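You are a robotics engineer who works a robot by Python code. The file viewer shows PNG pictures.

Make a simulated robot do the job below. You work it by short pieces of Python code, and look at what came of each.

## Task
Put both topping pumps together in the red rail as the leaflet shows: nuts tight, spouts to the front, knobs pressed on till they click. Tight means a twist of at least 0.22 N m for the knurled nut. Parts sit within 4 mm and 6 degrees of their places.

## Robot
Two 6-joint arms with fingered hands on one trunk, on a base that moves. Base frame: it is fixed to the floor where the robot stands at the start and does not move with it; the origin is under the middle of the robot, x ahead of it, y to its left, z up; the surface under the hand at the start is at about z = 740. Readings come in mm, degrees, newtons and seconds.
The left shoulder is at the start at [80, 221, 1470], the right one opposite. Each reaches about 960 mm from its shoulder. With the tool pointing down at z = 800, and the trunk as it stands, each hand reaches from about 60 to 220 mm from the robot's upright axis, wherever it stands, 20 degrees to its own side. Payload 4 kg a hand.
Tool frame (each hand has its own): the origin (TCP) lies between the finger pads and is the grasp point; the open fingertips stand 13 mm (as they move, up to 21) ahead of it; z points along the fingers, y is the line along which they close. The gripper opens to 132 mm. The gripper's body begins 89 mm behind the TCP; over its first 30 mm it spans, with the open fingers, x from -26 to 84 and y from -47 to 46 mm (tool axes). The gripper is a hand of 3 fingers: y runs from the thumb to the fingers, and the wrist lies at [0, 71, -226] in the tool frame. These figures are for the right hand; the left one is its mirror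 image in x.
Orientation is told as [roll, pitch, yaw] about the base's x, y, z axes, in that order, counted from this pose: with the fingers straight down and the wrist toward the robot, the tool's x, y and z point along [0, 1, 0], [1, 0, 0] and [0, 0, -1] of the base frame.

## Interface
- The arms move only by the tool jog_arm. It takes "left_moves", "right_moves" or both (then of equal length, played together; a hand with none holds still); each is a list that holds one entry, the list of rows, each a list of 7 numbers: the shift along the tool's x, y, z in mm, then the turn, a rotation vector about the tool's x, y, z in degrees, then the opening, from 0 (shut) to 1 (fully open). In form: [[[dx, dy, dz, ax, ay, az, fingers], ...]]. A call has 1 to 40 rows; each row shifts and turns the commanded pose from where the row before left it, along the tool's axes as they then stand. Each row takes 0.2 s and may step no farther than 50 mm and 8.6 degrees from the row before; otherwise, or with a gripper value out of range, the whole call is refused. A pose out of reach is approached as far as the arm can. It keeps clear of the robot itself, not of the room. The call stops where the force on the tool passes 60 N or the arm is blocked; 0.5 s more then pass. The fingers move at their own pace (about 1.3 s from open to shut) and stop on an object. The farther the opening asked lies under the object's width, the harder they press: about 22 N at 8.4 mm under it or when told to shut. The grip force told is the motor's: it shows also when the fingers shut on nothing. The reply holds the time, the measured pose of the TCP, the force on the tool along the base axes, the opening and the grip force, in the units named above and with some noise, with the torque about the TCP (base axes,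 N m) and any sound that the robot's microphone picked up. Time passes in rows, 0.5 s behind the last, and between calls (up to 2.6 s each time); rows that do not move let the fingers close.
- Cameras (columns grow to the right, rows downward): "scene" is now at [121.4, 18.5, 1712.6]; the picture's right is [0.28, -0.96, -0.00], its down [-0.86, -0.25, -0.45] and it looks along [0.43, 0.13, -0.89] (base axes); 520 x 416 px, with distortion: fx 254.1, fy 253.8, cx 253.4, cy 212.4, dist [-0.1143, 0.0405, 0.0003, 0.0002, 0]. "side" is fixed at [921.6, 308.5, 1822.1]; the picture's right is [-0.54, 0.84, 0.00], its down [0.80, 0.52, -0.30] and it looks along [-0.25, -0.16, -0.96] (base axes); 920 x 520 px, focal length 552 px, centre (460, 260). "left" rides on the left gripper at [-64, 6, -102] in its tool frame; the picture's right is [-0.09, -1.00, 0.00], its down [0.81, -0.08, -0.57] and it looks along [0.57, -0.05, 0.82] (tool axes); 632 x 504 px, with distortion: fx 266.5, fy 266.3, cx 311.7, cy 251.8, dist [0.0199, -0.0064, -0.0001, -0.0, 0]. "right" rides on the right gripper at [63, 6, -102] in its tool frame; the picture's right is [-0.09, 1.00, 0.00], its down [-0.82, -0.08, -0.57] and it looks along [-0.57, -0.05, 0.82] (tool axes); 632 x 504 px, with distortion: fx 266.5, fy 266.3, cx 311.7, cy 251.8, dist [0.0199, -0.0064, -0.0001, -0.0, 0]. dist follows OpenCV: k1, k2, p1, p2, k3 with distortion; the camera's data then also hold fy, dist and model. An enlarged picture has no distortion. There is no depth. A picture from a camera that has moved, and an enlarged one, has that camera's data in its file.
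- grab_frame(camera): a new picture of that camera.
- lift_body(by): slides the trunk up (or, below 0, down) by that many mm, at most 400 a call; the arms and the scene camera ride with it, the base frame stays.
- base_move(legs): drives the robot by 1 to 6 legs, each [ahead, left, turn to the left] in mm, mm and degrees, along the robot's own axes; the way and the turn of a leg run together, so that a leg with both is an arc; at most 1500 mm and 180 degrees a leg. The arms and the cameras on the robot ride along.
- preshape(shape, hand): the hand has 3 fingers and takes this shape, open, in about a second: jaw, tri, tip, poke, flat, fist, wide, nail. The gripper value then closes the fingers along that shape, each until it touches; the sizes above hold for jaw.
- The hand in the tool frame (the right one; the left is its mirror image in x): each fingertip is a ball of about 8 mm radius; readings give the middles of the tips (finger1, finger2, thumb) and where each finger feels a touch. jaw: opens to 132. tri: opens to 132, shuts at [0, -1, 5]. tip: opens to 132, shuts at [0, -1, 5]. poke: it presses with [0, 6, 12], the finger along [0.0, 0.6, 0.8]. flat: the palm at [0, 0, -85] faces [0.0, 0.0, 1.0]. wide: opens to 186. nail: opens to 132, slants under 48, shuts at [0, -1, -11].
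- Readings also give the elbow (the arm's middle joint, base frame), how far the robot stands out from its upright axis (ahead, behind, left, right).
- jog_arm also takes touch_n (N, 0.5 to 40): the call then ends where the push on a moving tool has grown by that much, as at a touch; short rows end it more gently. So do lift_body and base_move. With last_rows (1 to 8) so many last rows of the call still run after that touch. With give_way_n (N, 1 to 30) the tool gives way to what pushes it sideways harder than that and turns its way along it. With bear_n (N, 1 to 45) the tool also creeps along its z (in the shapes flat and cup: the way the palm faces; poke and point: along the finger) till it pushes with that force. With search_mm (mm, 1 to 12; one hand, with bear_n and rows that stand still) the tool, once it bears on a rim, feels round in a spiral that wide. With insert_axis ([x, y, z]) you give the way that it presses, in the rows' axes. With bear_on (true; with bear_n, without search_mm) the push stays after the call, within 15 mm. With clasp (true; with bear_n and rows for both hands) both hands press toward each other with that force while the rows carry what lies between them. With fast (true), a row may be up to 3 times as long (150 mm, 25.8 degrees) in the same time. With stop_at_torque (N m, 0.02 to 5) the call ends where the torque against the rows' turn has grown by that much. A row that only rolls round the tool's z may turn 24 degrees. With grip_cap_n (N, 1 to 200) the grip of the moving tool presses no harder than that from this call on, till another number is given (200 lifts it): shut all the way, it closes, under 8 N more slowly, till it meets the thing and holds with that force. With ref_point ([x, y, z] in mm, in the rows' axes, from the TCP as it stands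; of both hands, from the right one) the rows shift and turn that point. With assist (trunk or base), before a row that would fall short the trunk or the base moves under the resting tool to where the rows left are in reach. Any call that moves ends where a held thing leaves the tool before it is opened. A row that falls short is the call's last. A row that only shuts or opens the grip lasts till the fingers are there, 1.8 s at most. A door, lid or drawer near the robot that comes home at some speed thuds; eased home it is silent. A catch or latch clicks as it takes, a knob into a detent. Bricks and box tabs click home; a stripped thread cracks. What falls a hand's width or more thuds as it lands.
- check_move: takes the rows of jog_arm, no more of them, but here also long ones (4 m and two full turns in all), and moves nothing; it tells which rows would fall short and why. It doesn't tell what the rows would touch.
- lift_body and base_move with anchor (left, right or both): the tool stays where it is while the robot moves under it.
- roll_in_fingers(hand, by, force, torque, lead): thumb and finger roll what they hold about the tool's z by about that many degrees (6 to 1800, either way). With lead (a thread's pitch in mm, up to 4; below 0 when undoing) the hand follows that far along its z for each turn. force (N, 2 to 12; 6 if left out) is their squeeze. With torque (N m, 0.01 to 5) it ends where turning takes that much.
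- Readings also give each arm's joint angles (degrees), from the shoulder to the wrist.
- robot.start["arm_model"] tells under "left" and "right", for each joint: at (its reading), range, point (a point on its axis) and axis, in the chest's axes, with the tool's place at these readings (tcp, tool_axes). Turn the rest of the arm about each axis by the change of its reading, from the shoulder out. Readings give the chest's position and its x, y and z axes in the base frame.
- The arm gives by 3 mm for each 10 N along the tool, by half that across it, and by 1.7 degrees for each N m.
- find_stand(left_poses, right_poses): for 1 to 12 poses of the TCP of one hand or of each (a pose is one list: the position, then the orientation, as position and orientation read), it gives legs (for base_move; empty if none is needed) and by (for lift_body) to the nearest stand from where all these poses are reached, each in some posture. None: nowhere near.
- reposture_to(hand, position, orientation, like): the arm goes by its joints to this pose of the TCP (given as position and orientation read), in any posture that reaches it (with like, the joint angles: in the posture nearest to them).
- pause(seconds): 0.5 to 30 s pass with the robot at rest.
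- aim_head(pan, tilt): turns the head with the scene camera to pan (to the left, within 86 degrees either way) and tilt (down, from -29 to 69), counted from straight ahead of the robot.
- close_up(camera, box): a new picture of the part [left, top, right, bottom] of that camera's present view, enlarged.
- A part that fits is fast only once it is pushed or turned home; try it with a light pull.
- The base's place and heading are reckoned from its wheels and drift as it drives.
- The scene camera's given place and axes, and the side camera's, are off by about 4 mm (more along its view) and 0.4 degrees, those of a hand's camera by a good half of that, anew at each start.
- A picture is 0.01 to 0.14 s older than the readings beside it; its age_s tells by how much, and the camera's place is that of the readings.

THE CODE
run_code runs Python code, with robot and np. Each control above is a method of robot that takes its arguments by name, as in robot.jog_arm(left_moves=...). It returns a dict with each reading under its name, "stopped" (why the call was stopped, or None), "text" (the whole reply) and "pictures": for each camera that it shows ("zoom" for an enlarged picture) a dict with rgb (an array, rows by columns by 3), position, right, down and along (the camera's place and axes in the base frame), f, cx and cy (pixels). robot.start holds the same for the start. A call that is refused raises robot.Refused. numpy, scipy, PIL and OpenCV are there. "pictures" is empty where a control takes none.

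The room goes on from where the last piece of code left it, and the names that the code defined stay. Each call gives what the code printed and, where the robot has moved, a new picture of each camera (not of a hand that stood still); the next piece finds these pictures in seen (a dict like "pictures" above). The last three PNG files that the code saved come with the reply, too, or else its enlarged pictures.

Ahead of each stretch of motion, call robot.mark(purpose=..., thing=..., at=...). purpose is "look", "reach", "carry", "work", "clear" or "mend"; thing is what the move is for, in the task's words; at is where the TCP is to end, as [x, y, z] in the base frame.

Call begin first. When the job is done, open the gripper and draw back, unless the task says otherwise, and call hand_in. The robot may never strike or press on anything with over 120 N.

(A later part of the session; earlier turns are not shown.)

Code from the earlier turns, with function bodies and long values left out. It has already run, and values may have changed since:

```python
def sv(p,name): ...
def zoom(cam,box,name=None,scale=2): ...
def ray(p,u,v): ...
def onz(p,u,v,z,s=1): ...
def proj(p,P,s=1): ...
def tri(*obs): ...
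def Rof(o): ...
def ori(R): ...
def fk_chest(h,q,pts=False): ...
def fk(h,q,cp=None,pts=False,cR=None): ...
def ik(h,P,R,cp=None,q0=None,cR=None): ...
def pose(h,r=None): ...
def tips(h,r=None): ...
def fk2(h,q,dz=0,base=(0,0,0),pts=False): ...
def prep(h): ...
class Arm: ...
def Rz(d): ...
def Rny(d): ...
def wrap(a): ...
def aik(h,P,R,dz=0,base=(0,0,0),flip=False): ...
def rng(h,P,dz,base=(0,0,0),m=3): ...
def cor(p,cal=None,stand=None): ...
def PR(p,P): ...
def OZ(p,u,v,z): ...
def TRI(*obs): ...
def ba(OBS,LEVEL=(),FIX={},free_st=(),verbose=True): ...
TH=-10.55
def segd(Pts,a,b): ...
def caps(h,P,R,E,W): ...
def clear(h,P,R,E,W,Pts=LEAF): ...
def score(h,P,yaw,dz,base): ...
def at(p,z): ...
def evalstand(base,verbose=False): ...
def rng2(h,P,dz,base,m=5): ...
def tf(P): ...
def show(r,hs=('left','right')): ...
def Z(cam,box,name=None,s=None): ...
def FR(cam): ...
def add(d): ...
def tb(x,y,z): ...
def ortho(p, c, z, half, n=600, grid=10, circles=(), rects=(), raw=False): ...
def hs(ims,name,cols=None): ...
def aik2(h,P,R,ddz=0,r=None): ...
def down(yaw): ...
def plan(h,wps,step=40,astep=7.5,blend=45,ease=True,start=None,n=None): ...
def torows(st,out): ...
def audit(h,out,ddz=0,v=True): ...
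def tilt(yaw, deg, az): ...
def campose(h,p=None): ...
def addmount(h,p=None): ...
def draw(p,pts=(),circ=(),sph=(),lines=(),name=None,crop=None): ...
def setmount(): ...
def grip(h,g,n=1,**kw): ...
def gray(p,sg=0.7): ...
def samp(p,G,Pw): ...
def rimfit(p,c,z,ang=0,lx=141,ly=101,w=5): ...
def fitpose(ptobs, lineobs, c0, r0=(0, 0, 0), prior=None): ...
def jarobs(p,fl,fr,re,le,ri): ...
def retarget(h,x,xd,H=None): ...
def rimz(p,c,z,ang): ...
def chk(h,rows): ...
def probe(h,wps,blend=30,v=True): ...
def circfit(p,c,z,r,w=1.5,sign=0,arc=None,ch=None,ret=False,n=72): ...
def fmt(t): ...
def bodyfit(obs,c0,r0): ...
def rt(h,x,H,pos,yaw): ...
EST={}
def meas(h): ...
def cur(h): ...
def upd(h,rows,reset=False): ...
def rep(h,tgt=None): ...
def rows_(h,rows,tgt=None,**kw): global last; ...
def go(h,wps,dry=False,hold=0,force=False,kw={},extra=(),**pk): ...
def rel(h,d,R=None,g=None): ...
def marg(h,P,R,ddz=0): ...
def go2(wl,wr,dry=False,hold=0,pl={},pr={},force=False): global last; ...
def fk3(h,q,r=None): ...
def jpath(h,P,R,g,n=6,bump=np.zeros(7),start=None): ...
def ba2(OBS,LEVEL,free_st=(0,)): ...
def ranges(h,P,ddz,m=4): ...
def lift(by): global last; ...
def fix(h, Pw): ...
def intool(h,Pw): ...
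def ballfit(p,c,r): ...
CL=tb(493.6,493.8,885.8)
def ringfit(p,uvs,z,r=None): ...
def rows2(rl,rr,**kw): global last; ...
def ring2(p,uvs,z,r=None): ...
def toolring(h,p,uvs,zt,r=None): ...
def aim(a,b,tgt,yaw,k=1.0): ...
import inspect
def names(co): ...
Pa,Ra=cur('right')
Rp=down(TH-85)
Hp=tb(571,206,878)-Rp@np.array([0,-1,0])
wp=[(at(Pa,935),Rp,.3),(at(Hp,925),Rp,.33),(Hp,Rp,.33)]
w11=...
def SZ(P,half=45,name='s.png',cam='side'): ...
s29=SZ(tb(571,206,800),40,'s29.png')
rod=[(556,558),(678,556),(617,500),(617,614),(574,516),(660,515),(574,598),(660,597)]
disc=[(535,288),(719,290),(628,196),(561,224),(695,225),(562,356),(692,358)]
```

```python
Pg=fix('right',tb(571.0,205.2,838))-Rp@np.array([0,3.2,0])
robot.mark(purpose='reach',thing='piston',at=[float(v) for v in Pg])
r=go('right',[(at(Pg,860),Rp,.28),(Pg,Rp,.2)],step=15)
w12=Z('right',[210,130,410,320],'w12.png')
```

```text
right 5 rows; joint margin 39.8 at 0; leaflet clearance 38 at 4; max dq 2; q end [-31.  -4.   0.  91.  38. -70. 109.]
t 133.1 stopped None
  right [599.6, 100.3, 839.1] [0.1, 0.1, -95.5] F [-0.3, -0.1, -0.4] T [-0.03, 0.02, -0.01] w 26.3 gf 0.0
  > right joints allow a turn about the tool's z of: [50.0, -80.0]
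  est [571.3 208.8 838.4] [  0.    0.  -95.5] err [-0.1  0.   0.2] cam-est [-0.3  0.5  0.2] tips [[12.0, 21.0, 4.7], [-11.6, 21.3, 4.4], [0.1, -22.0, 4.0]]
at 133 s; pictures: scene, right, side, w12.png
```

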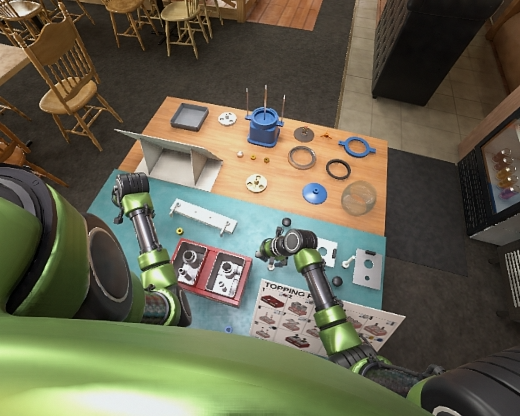

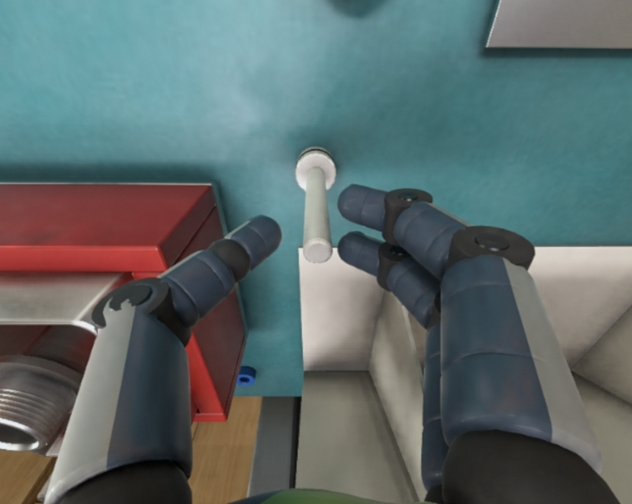

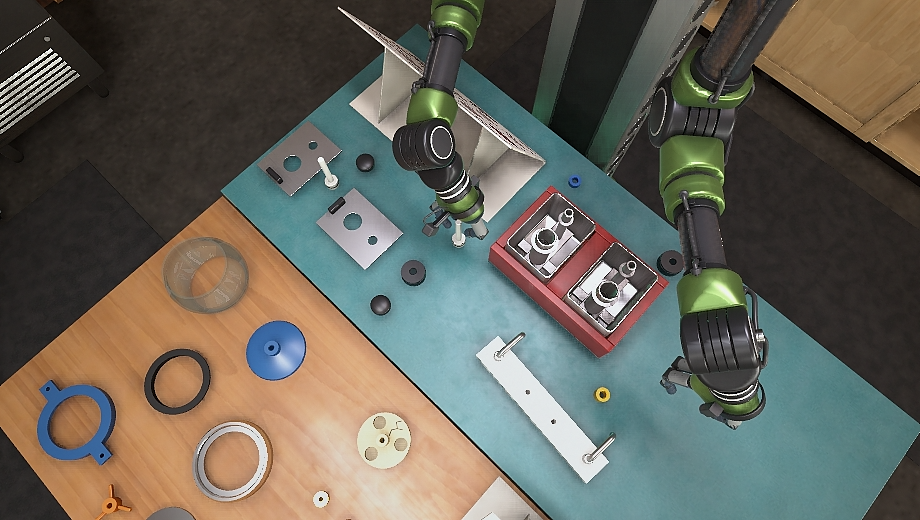

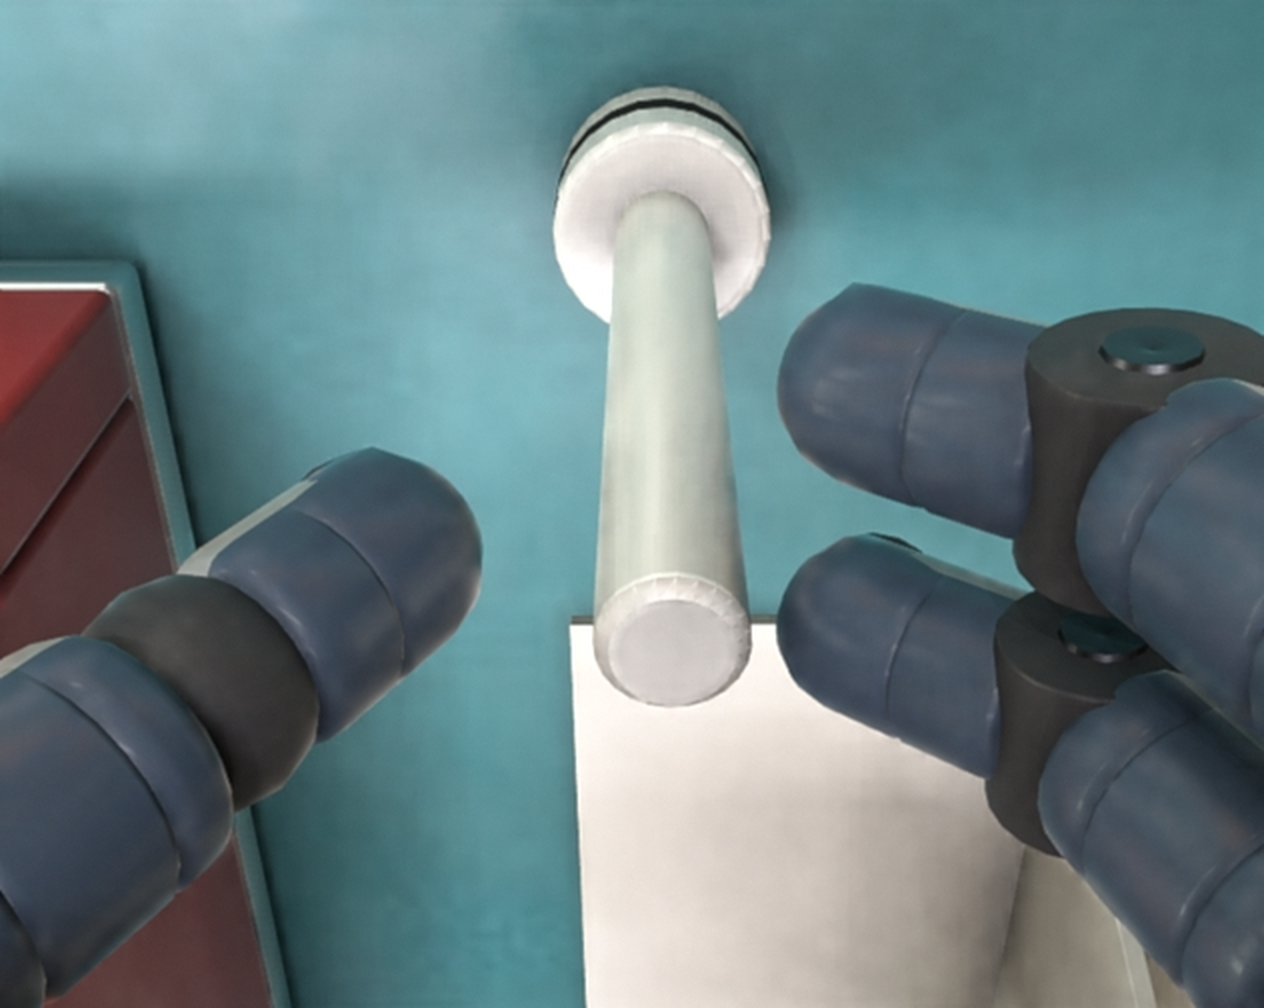

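```python
rod=[(594,640),(751,640),(670,573),(672,706),(617,592),(726,592),(617,687),(728,687)]
disc=[(553,232),(771,232),(662,123),(585,155),(740,158),(580,298),(745,298)]
print(toolring('right',w12,rod,838.4-850.8),toolring('right',w12,disc,838.4-759))
```

```text
(array([ -0.1,   3.8, -12.4]), np.float64(5.98)) (array([-0.5,  4.2, 79.4]), np.float64(13.83))
at 133 s; pictures: none, as the robot has not moved
```

```python
r=grip('right',0,grip_cap_n=7)
w13=Z('right',[210,130,410,320],'w13.png')
```

```text
t 134.9 stopped None
  right [599.4, 100.3, 838.9] [0.1, 0.2, -95.5] F [0.5, 0.6, -0.5] T [0.01, 0.03, -0.02] w 1.1 gf 5.0
  > right_touch: [[6.8, 8.1, 5.5], [-4.8, 6.1, 3.8], [-0.1, 0.0, 4.2]]
  > right joints allow a turn about the tool's z of: [50.0, -80.0]
  est [571.2 208.8 838.5] [  0.1   0.1 -95.5]  cam-est [-0.4  0.5 -0.1] tips [[12.2, 11.5, 4.2], [-12.1, 4.7, 4.0], [0.5, -7.2, 2.6]]
at 135 s; pictures: scene, right, side, w13.png
```

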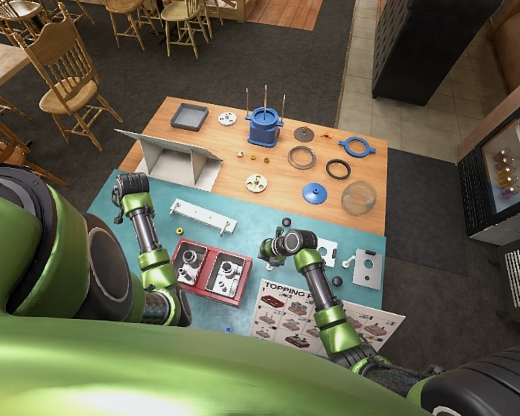

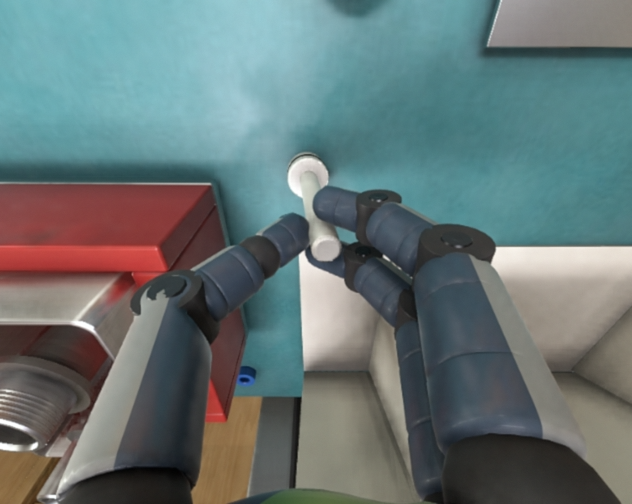

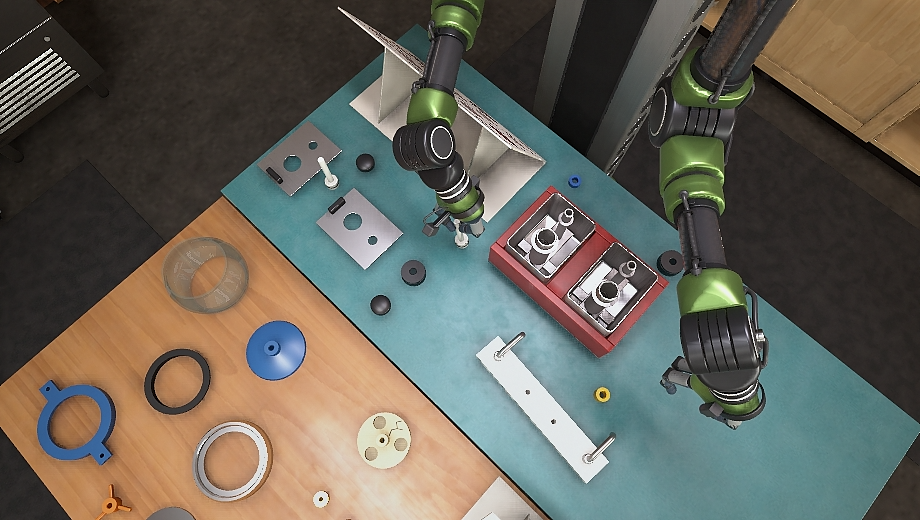

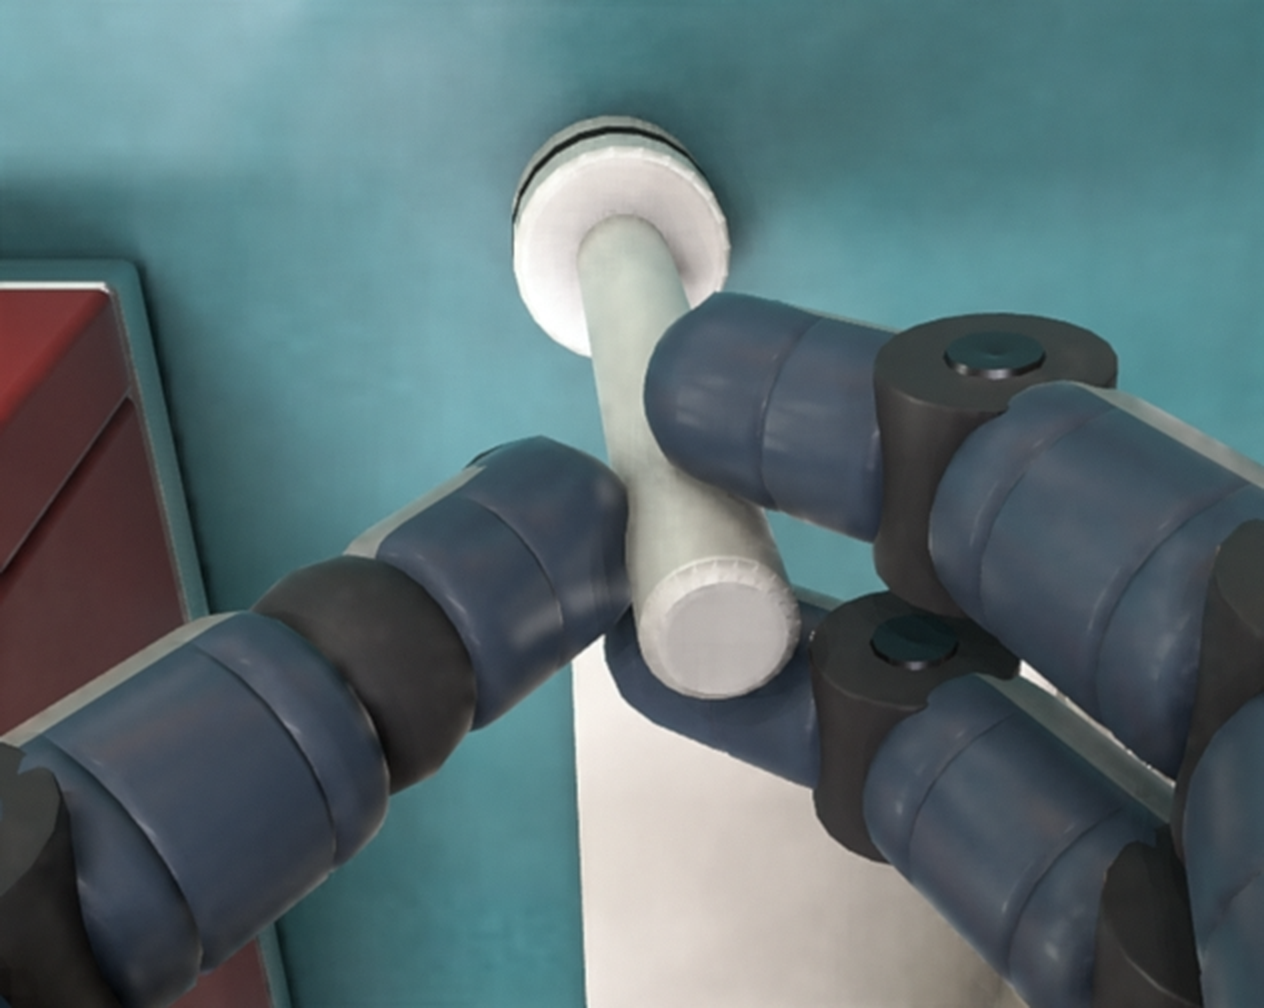

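```python
Pa,Ra=cur('right')
robot.mark(purpose='carry',thing='piston',at=[float(v) for v in at(CL,960)])
r=go('right',[(at(Pa,880),Rp,0)],step=14)
w14=Z('right',[210,130,410,320],'w14.png')
```

```text
right 5 rows; joint margin 39.0 at 4; leaflet clearance 42 at 0; max dq 2; q end [-31.  -5.   0.  99.  36. -76. 113.]
t 136.3 stopped None
  right [599.1, 99.9, 879.5] [0.1, 0.2, -95.5] F [0.1, -0.2, -0.5] T [0.01, 0.01, 0.0] w 1.1 gf 5.2
  > right_touch: [[5.4, 7.2, 5.5], [-4.9, 6.3, 4.7], [0.3, -0.6, 4.1]]
  > right joints allow a turn about the tool's z of: [40.0, -60.0]
  est [570.9 208.7 879.8] [  0.    0.1 -95.5] err [-0.2 -0.1 -0.2] cam-est [-0.9  0.5 -0.6] tips [[12.2, 11.5, 4.2], [-12.1, 4.7, 4.0], [0.5, -7.2, 2.6]]
at 136 s; pictures: scene, right, side, w14.png
```

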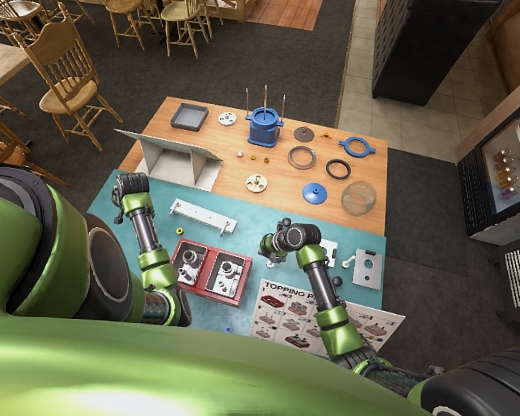

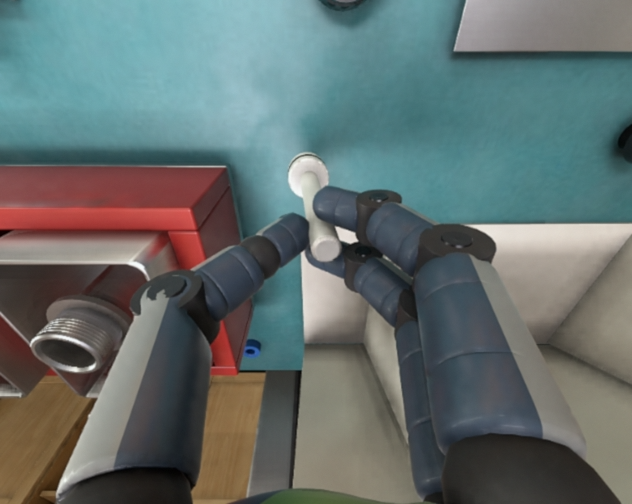

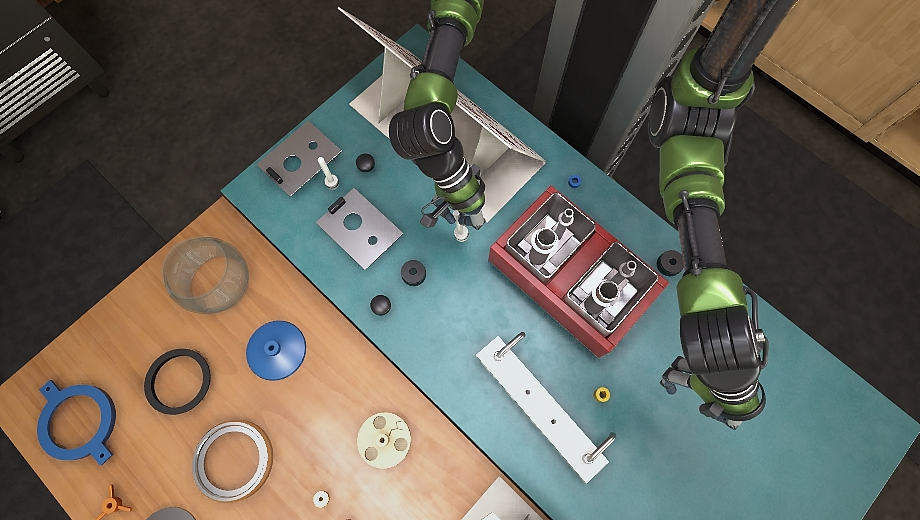

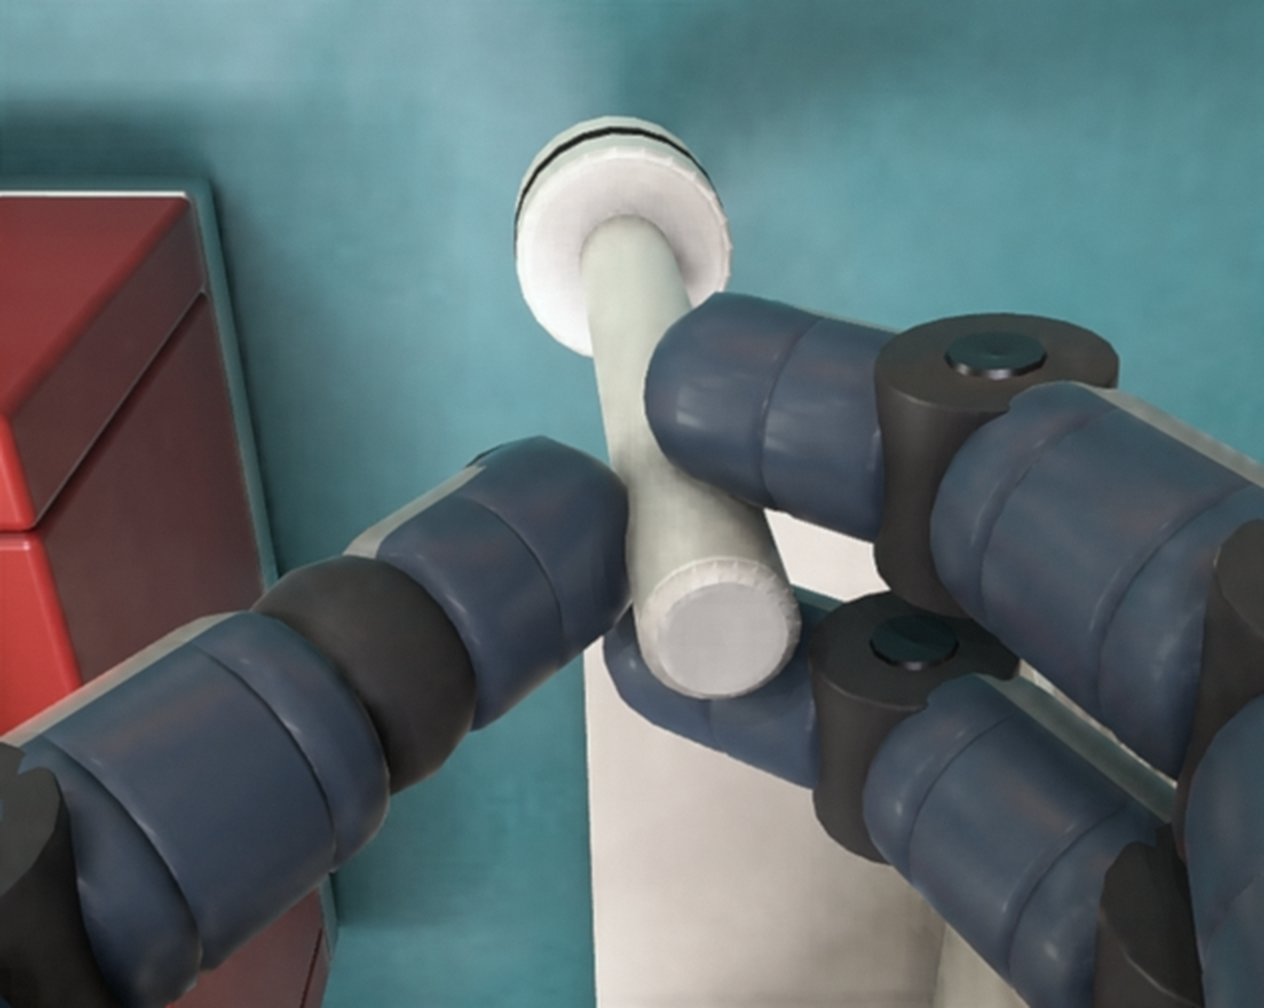

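```python
rod=[(637,628),(801,628),(717,559),(719,698),(660,578),(775,579),(661,678),(778,678)]
disc=[(516,256),(732,252),(624,146),(548,178),(702,180),(545,326),(560,340)]
for z_ in (-14,-12.4,-11): print(toolring('right',w14,rod,z_))
for z_ in (77,79.4,81): print(toolring('right',w14,disc,z_))
pa,_=toolring('right',w14,rod,-12.4); pb,_=toolring('right',w14,disc,79)
d_=(pb-pa)/np.linalg.norm(pb-pa); pf=pb+17.5*d_; print(d_,np.degrees(np.arccos(d_[2])),pf)
T=aim(pa,pf,at(CL,897),TH-85); print(tf(T[0]),ori(T[1]))
Pa,Ra=cur('right')
wp=[(tb(560,235,1010),Rp,0),(T[0]+[0,0,22],T[1],0),(T[0],T[1],0)]
print(go('right',wp,dry=True))
print(tf(cur('left')[0]))
```

```text
(array([  1.6,   7.3, -14. ]), np.float64(6.1))
(array([  0.5,   7.3, -12.4]), np.float64(6.22))
(array([ -0.4,   7.3, -11. ]), np.float64(6.32))
(array([-2.3, -0.9, 77. ]), np.float64(13.87))
(array([-3.2, -1. , 79.4]), np.float64(14.06))
(array([-3.7, -1.1, 81. ]), np.float64(14.18))
[-0.  -0.1  1. ] 5.628065989990421 [-3.7 -2.6 96.4]
[493.  499.9 993.3] [  2.2  -5.2 -95.7]
right 12 rows; joint margin 20.6 at 10; leaflet clearance 62 at 1; max dq 7; q end [-67.  25.   0.  79.  15. -72. 151.]
  check: right hand would fall short: row 10, 11 (row 10: the arm would meet the other arm; short by 18.0 mm and 0.0 degrees; the last pose is in reach with the trunk moved by -200.0 mm; with assist the robot looks for a place from which the rows are in reach)
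False
[562.1 689.7 949.6]
at 136 s; pictures: scene, side
```

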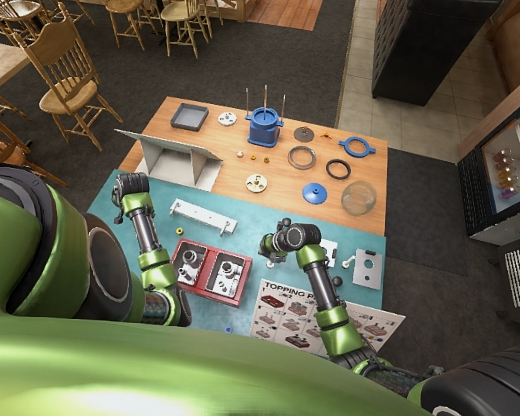

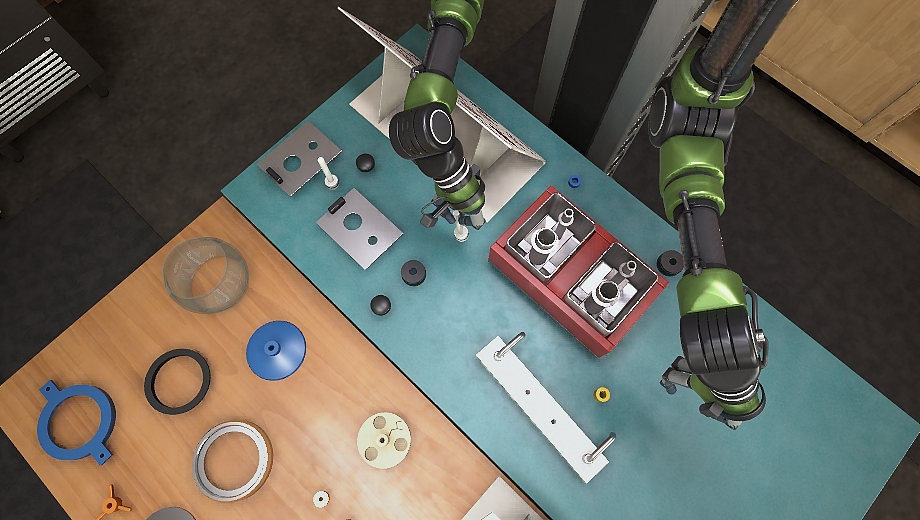

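```python
pa=np.array([1.4,7.3,-13.7]); pb=np.array([-2.5,-.9,77.7]); d_=(pb-pa)/np.linalg.norm(pb-pa); pf=pb+17.5*d_
T=aim(pa,pf,at(CL,895),TH-80); print(tf(T[0]),ori(T[1]))
wr=[(tb(560,235,1010),Rp,0),(T[0]+[0,0,22],T[1],0),(T[0],T[1],0)]
for P_,y_ in (((562,780,960),-90),((520,820,960),-90),((600,800,960),-70),((562,760,960),-60),((480,860,960),-70)):
    print(P_,y_, tf(aik2('left',tb(*P_),down(TH+y_))[2]))
    print(go2([(tb(*P_),down(TH+y_),.3)],wr,dry=True))
```

```text
[491.8 499.6 990. ] [  2.4  -5.1 -90.7]
(562, 780, 960) -90 [ 333.8  457.4 1131.6]
left 12 rows; joint margin 34.1 at 11; leaflet clearance 204 at 0; max dq 1; q end [  48.    6.    0.   99.  -26.  -75. -138.]
right 12 rows; joint margin 25.5 at 3; leaflet clearance 62 at 1; max dq 7; q end [-67.  25.   0.  79.  17. -73. 146.]
right hand would fall short: row 11 (row 11: the arm would meet the other arm; short by 4.0 mm and 0.0 degrees; the last pose is in reach with the trunk moved by -200.0 mm; with assist the robot looks for a place from which the rows are in reach)
left fingertips at the last pose, as now bent (base frame): [[678.0, 640.0, 956.0], [702.0, 636.0, 956.0], [700.0, 693.0, 956.0]]
right fingertips at the last pose, as now bent (base frame): [[589.0, 389.0, 986.0], [565.0, 396.0, 986.0], [577.0, 407.0, 986.0]]
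False
(520, 820, 960) -90 [ 328.3  468.5 1132.7]
left 12 rows; joint margin 27.0 at 11; leaflet clearance 204 at 0; max dq 2; q end [  56.    7.    0.   98.  -22.  -72. -145.]
right 12 rows; joint margin 25.5 at 3; leaflet clearance 62 at 1; max dq 7; q end [-67.  25.   0.  79.  17. -73. 146.]
True
(600, 800, 960) -70 [ 379.2  494.7 1149. ]
left 12 rows; joint margin 30.3 at 11; leaflet clearance 204 at 0; max dq 2; q end [  44.   16.    0.   87.  -36.  -85. -117.]
right 12 rows; joint margin 25.5 at 3; leaflet clearance 62 at 1; max dq 7; q end [-67.  25.   0.  79.  17. -73. 146.]
right hand would fall short: row 11 (row 11: the arm would meet the other arm; short by 28.0 mm and 1.0 degrees; the last pose is in reach with the trunk moved by -200.0 mm; with assist the robot looks for a place from which the rows are in reach)
left fingertips at the last pose, as now bent (base frame): [[728.0, 648.0, 956.0], [752.0, 653.0, 956.0], [731.0, 706.0, 956.0]]
right fingertips at the last pose, as now bent (base frame): [[589.0, 389.0, 986.0], [565.0, 396.0, 986.0], [577.0, 407.0, 986.0]]
False
(562, 760, 960) -60 [ 350.2  464.7 1135.5]
left 12 rows; joint margin 22.1 at 11; leaflet clearance 204 at 0; max dq 2; q end [  43.    9.    0.   96.  -39.  -93. -110.]
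right 12 rows; joint margin 25.5 at 3; leaflet clearance 62 at 1; max dq 7; q end [-67.  25.   0.  79.  17. -73. 146.]
right hand would fall short: row 11 (row 11: the arm would meet the other arm; short by 28.0 mm and 1.0 degrees; the last pose is in reach with the trunk moved by -200.0 mm; with assist the robot looks for a place from which the rows are in reach)
left fingertips at the last pose, as now bent (base frame): [[689.0, 615.0, 956.0], [711.0, 623.0, 956.0], [681.0, 672.0, 956.0]]
right fingertips at the last pose, as now bent (base frame): [[589.0, 389.0, 986.0], [565.0, 396.0, 986.0], [577.0, 407.0, 986.0]]
False
(480, 860, 960) -70 [ 336.1  496.7 1140.3]
left 12 rows; joint margin 35.8 at 0; leaflet clearance 204 at 0; max dq 2; q end [  60.   12.    0.   92.  -30.  -77. -131.]
right 12 rows; joint margin 25.5 at 3; leaflet clearance 62 at 1; max dq 7; q end [-67.  25.   0.  79.  17. -73. 146.]
True
at 136 s; pictures: scene, side
```

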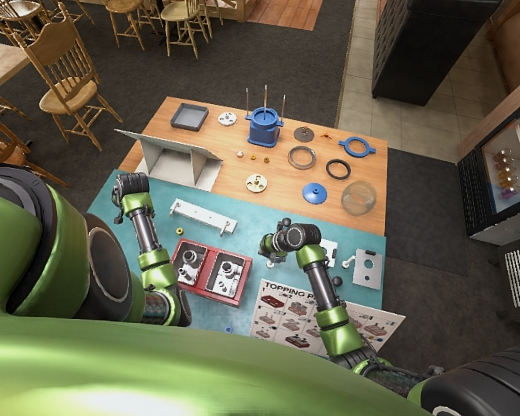

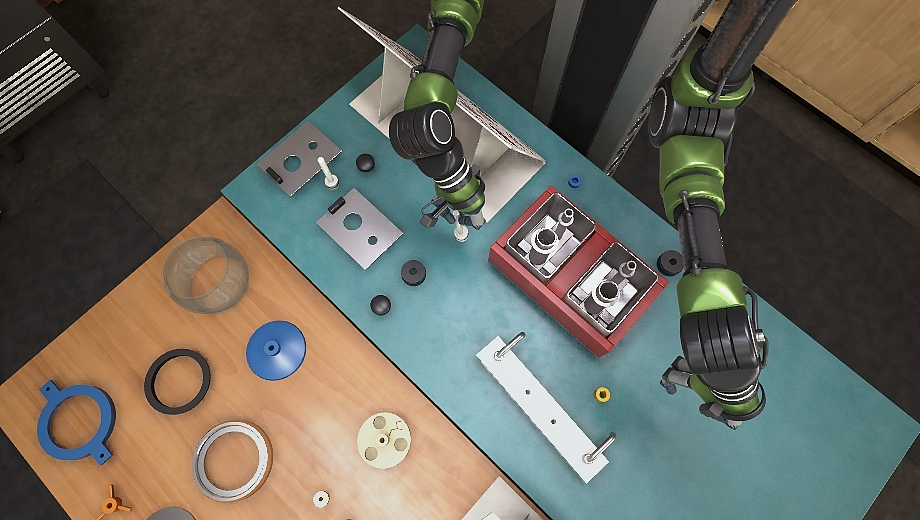

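```python
wl=[(tb(430,860,960),down(TH-65),.3)]
if go2(wl,wr,dry=True):
    robot.mark(purpose='carry',thing='piston',at=[float(v) for v in T[0]])
    go2(wl,wr)
    w15=Z('right',[210,100,410,290],'w15.png')
    s30=SZ(at(CL,900),40,'s30.png')
```

```text
left 12 rows; joint margin 35.8 at 0; leaflet clearance 204 at 0; max dq 3; q end [  66.    9.    0.   96.  -30.  -78. -131.]
right 12 rows; joint margin 25.5 at 3; leaflet clearance 62 at 1; max dq 7; q end [-67.  25.   0.  79.  17. -73. 146.]
left 12 rows; joint margin 35.8 at 0; leaflet clearance 204 at 0; max dq 3; q end [  66.    9.    0.   96.  -30.  -78. -131.]
right 12 rows; joint margin 25.5 at 3; leaflet clearance 62 at 1; max dq 7; q end [-67.  25.   0.  79.  17. -73. 146.]
t 139.2 stopped None
  left [579.3, 766.4, 961.6] [0.0, 0.0, -75.8] F [-0.3, 0.0, 0.1] T [0.0, -0.04, -0.02] w 38.3 gf 0.2
  > right_touch: [[6.1, 8.1, 5.2], [-5.2, 6.0, 2.8], [-0.4, 0.2, 4.3]]
  > left joints allow a turn about the tool's z of: [30.0, -60.0]
  > right joints allow a turn about the tool's z of: [20.0, -90.0]
  est [429.2 859.6 960.7] [ -0.    0.  -75.7] err [-0.8 -0.4  0.7] cam-est [-0.7 -0.2 -0.4] tips [[-12.4, 27.7, 5.3], [11.7, 27.1, 4.5], [-0.2, -29.0, 4.2]]
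t 139.2 stopped None
  right [575.9, 400.9, 989.4] [2.4, -5.3, -90.7] F [-0.6, -0.2, -0.5] T [-0.02, 0.03, 0.01] w 0.0 gf 4.8
  > right_touch: [[6.1, 8.1, 5.2], [-5.2, 6.0, 2.8], [-0.4, 0.2, 4.3]]
  > left joints allow a turn about the tool's z of: [30.0, -60.0]
  > right joints allow a turn about the tool's z of: [20.0, -90.0]
  est [492.5 500.2 989.4] [  2.4  -5.2 -90.7] err [ 0.7  0.6 -0.6] cam-est [ 0.3  1.2 -0.5] tips [[12.2, 10.1, 5.8], [-12.6, 3.4, 3.7], [0.0, -5.8, 2.9]]
at 139 s; pictures: scene, right, left, side, w15.png, s30.png
```

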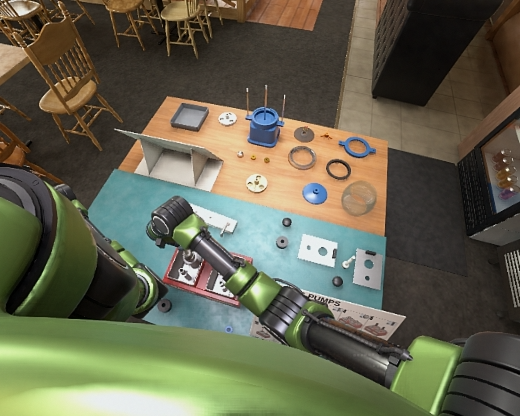

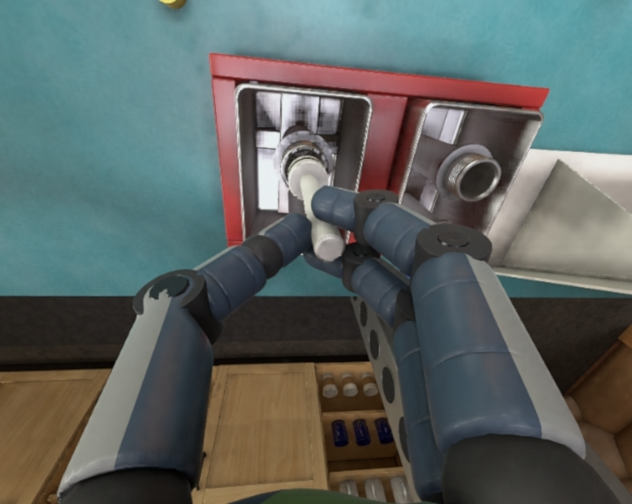

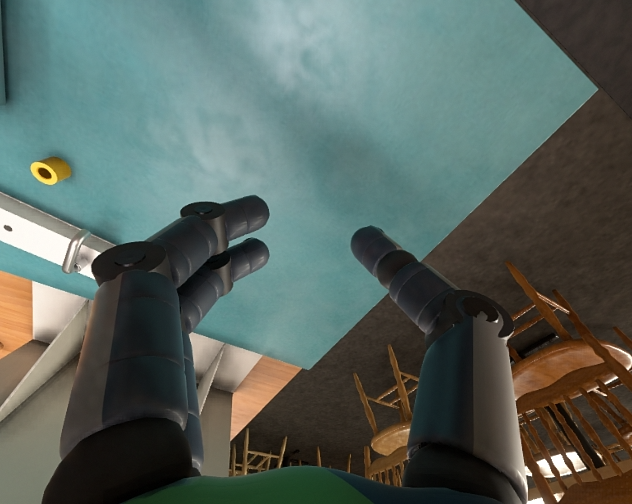

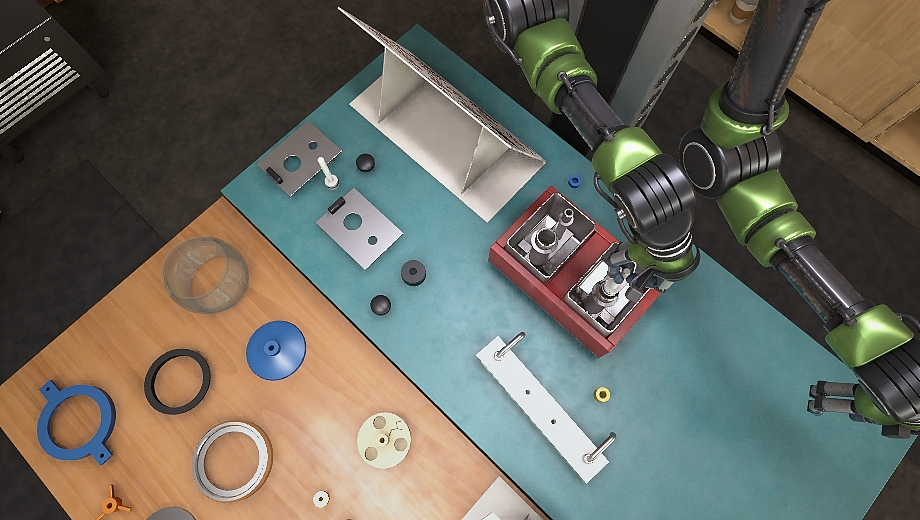

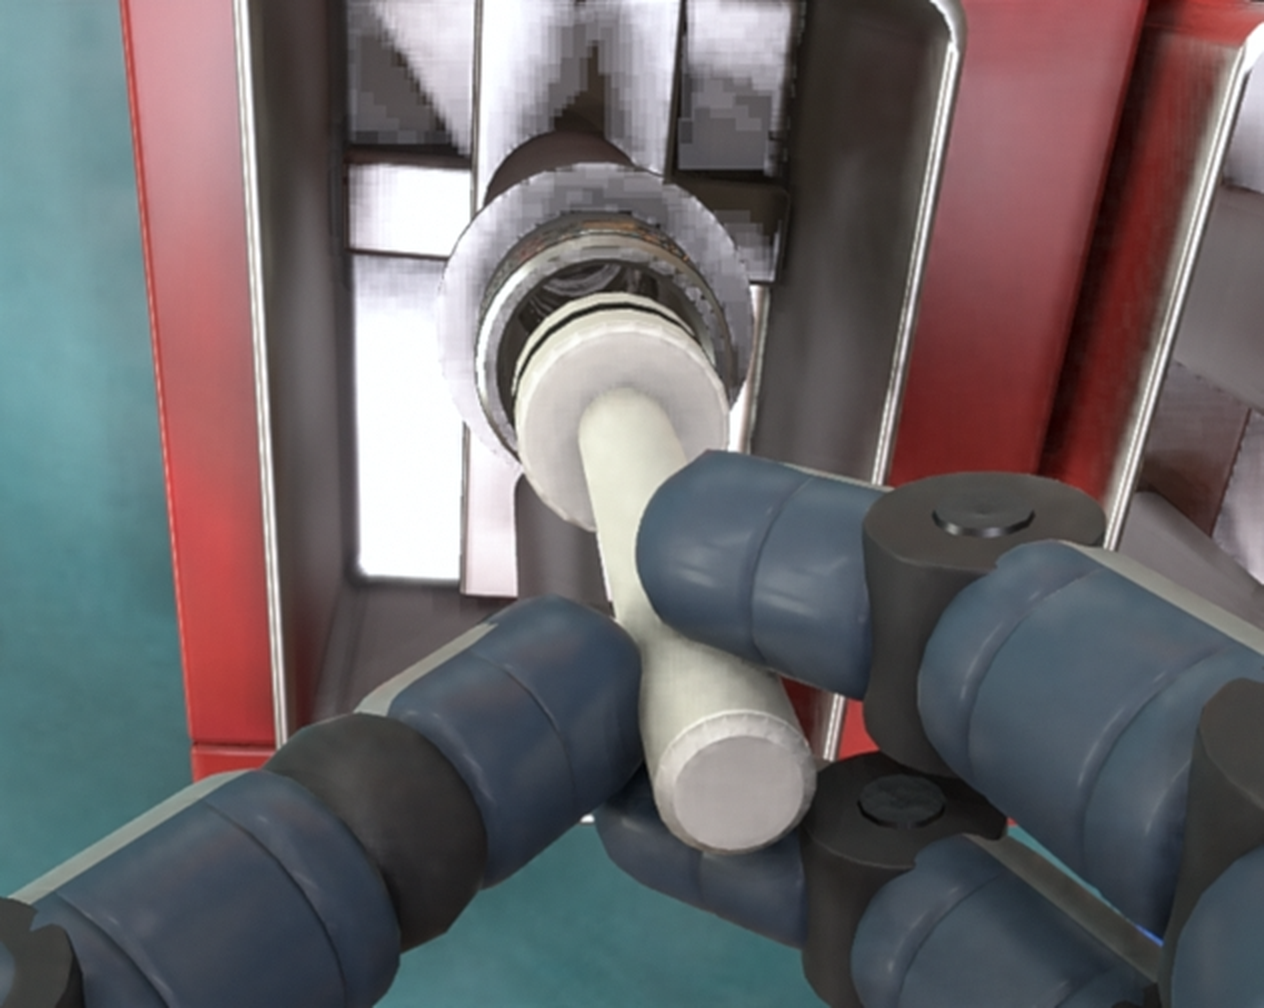

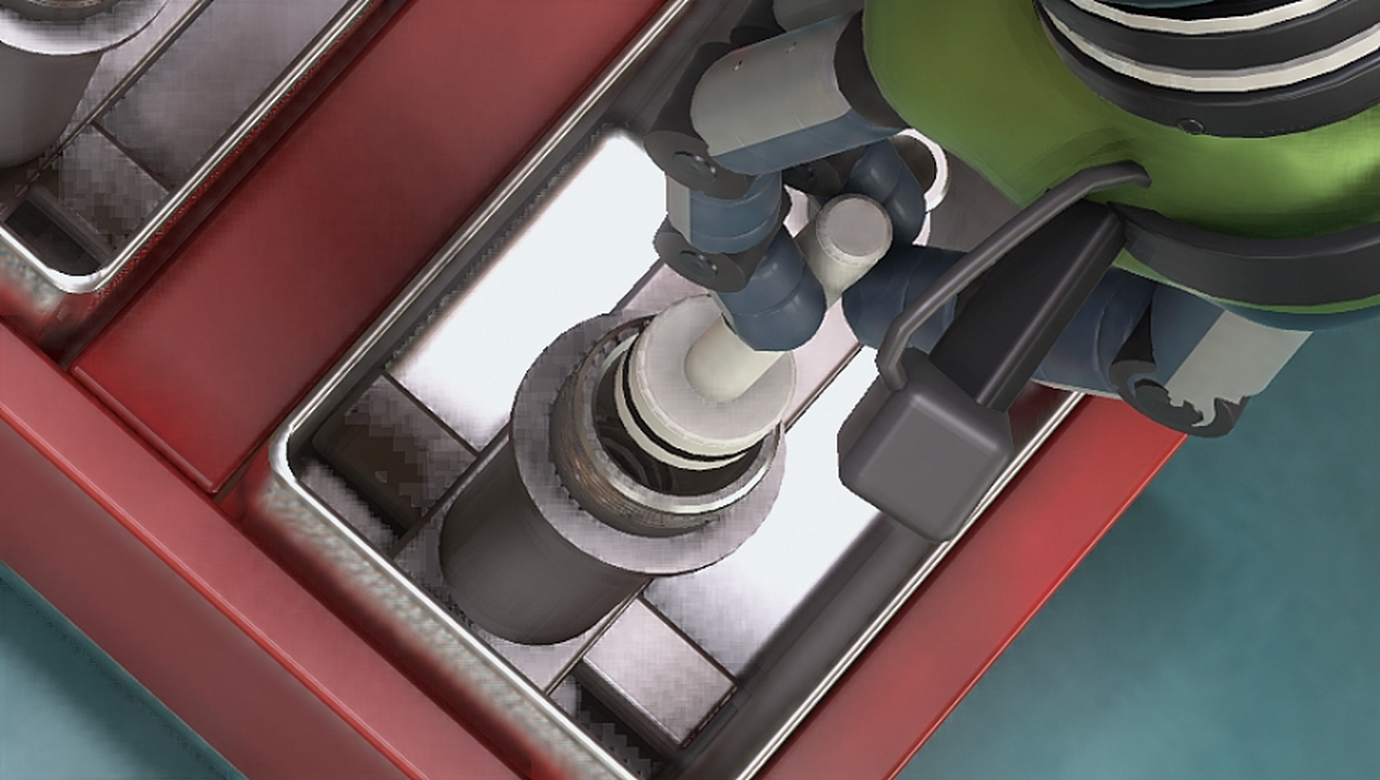

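```python
rodc=TRI((w15,736,786),(s30,853,228)); discc=TRI((w15,623,426),(s30,716,374)); print(rodc,discc)
rod=[(652,782),(817,780),(733,712),(735,853),(675,731),(791,731),(677,833),(794,832)]
disc=[(517,428),(729,424),(622,319),(548,351),(699,352),(545,500),(560,514)]
for z_ in (1001,1003,1005): print(z_,ringfit(w15,rod,z_))
for z_ in (910,912,914): print(z_,ringfit(w15,disc,z_))
print(circfit(w15,tf(CL),885.8,18,1.5,0,arc=(-80,100)),circfit(w15,tf(CL),865,24,1.5,0,arc=(-80,120)))
print(circfit(s30,tf(CL),885.8,18,1.5,0,arc=(-70,110)),circfit(s30,tf(CL),865,24,1.5,0,arc=(-80,120)))
print(circfit(s30,tf(CL),912,14,1.5,0,arc=(-70,130)))
cc=[(*tf(CL)[:2],15.6),(*tf(CL)[:2],18)]
hs([ortho(w15,tf(CL),885.8,30,circles=cc),ortho(s30,tf(CL),885.8,30,circles=cc),ortho(w15,tf(CL),912,30,circles=[(*tf(CL)[:2],14)]),ortho(s30,tf(CL),912,30,circles=[(*tf(CL)[:2],14)])],'d2.png',2)
```

```text
(array([574.4, 394.4, 997.6]), [0.8, 0.8]) (array([571.8, 396.1, 900.4]), [0.4, 0.4])
1001 [493.8 494.1   6.3]
1003 [495.  494.5   6.1]
1005 [496.2 494.9   6. ]
910 [492.3 495.3  13.8]
912 [492.9 495.5  13.7]
914 [493.6 495.7  13.5]
(array([494.9, 494.7]), np.float64(16.827825322858253), 40) (array([496.2, 494.5]), np.float64(21.627055249550825), 34)
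(array([494. , 493.8]), np.float64(18.46450883902423), 47) (array([493.6, 493.7]), np.float64(24.985234573383696), 60)
(array([495.7, 493.1]), np.float64(13.708910966500158), 58)
at 139 s; pictures: d2.png
```

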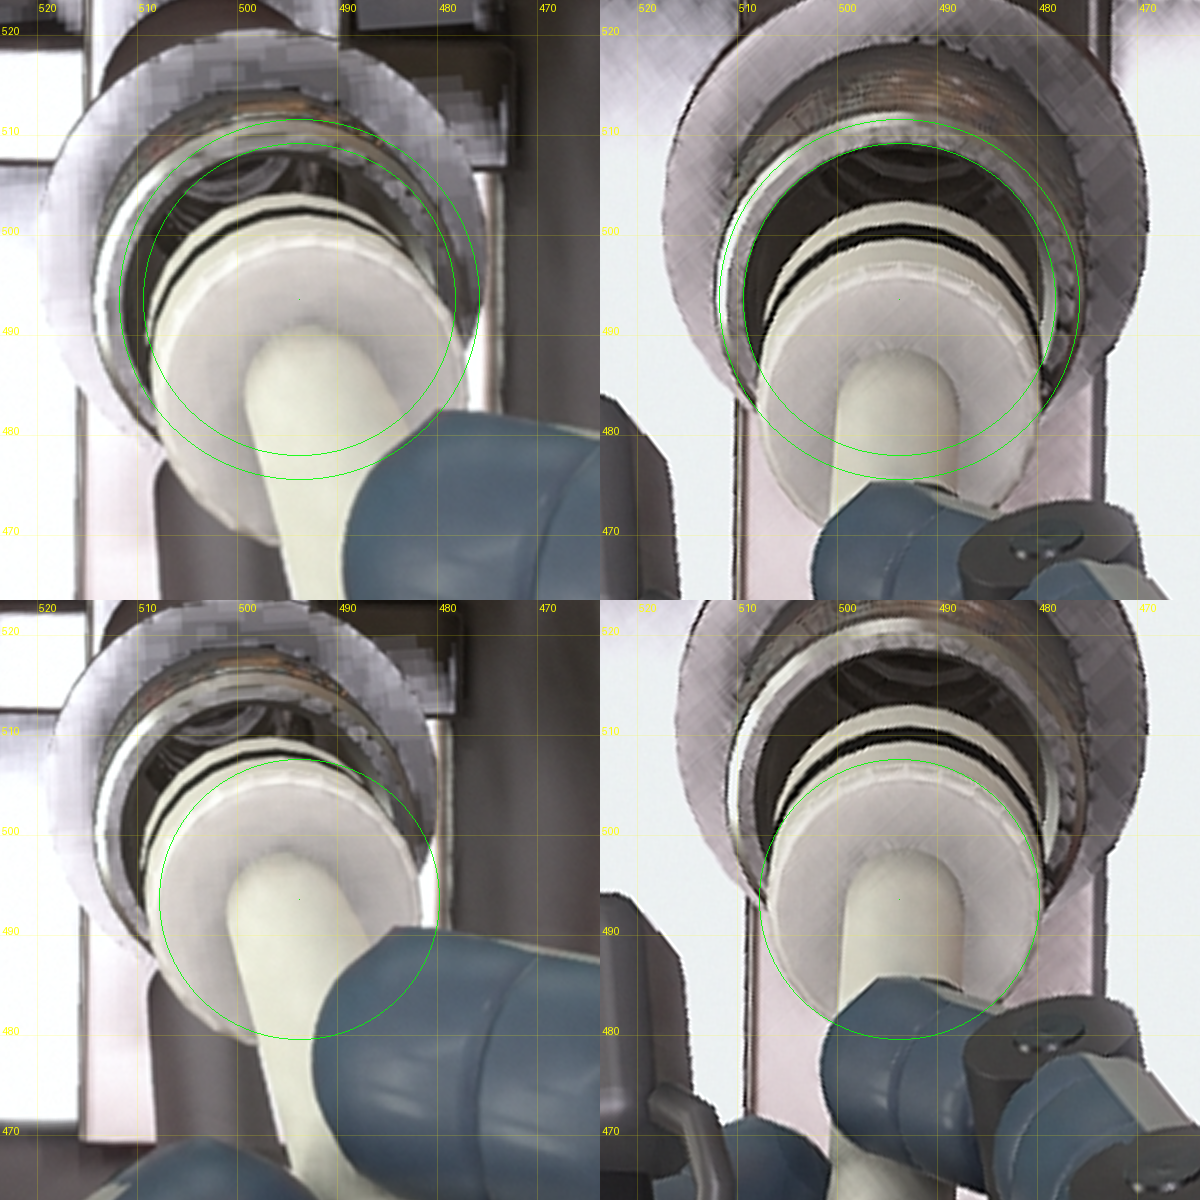

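```python
Pc_,Rc_=campose('right',w15)
pa=Rc_.T@(tb(495,494.5,1003)-Pc_); pb=Rc_.T@(tb(492.9,495.5,912)-Pc_); d_=(pb-pa)/np.linalg.norm(pb-pa); pf=pb+17.5*d_
T=aim(pa,pf,tb(493.6,496.0,890),TH-80,1.0); 
Pe,Re=cur('right'); T=(T[0]-(Pc_-Pe),T[1]); print(tf(Pe),tf(T[0]),ori(T[1]))
robot.mark(purpose='carry',thing='piston',at=[float(v) for v in T[0]-[0,0,55]])
r=go('right',[(T[0],T[1],0),(T[0]-[0,0,58],T[1],0)],step=8,blend=.5,kw=dict(touch_n=2))
w16=Z('right',[210,100,410,290],'w16.png')
```

```text
[492.5 500.2 989.4] [491.4 501.5 984.8] [  3.6  -6.1 -90.7]
right 10 rows; joint margin 26.3 at 0; leaflet clearance 129 at 6; max dq 1; q end [-68.  25.   0.  69.  17. -64. 143.]
t 142.7 stopped stopped in row 10 (right hand): the force on the tool changed by as much as was asked; the commanded pose now lies on the row's line, as far along as the tool got
  right [576.9, 401.8, 929.6] [3.5, -6.2, -90.8] F [0.4, 0.2, 0.2] T [0.01, -0.03, -0.03] w 0.0 gf 6.0
  > right_touch: [[6.0, 7.9, 5.1], [-5.9, 6.2, 2.3], [0.2, 1.7, 3.9]]
  > right joints allow a turn about the tool's z of: [20.0, -90.0]
  > stopped in row 10 (right hand): the force on the tool changed by as much as was asked; the commanded pose now lies on the row's line, as far along as the tool got
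  est [493.  502.  928.7] [  3.5  -6.1 -90.8] err [1.6 0.5 1.9] cam-est [-0.6  1.4 -0.9] tips [[12.2, 10.1, 5.8], [-12.6, 3.4, 3.7], [0.0, -5.8, 2.9]]
at 143 s; pictures: scene, right, side, w16.png
```

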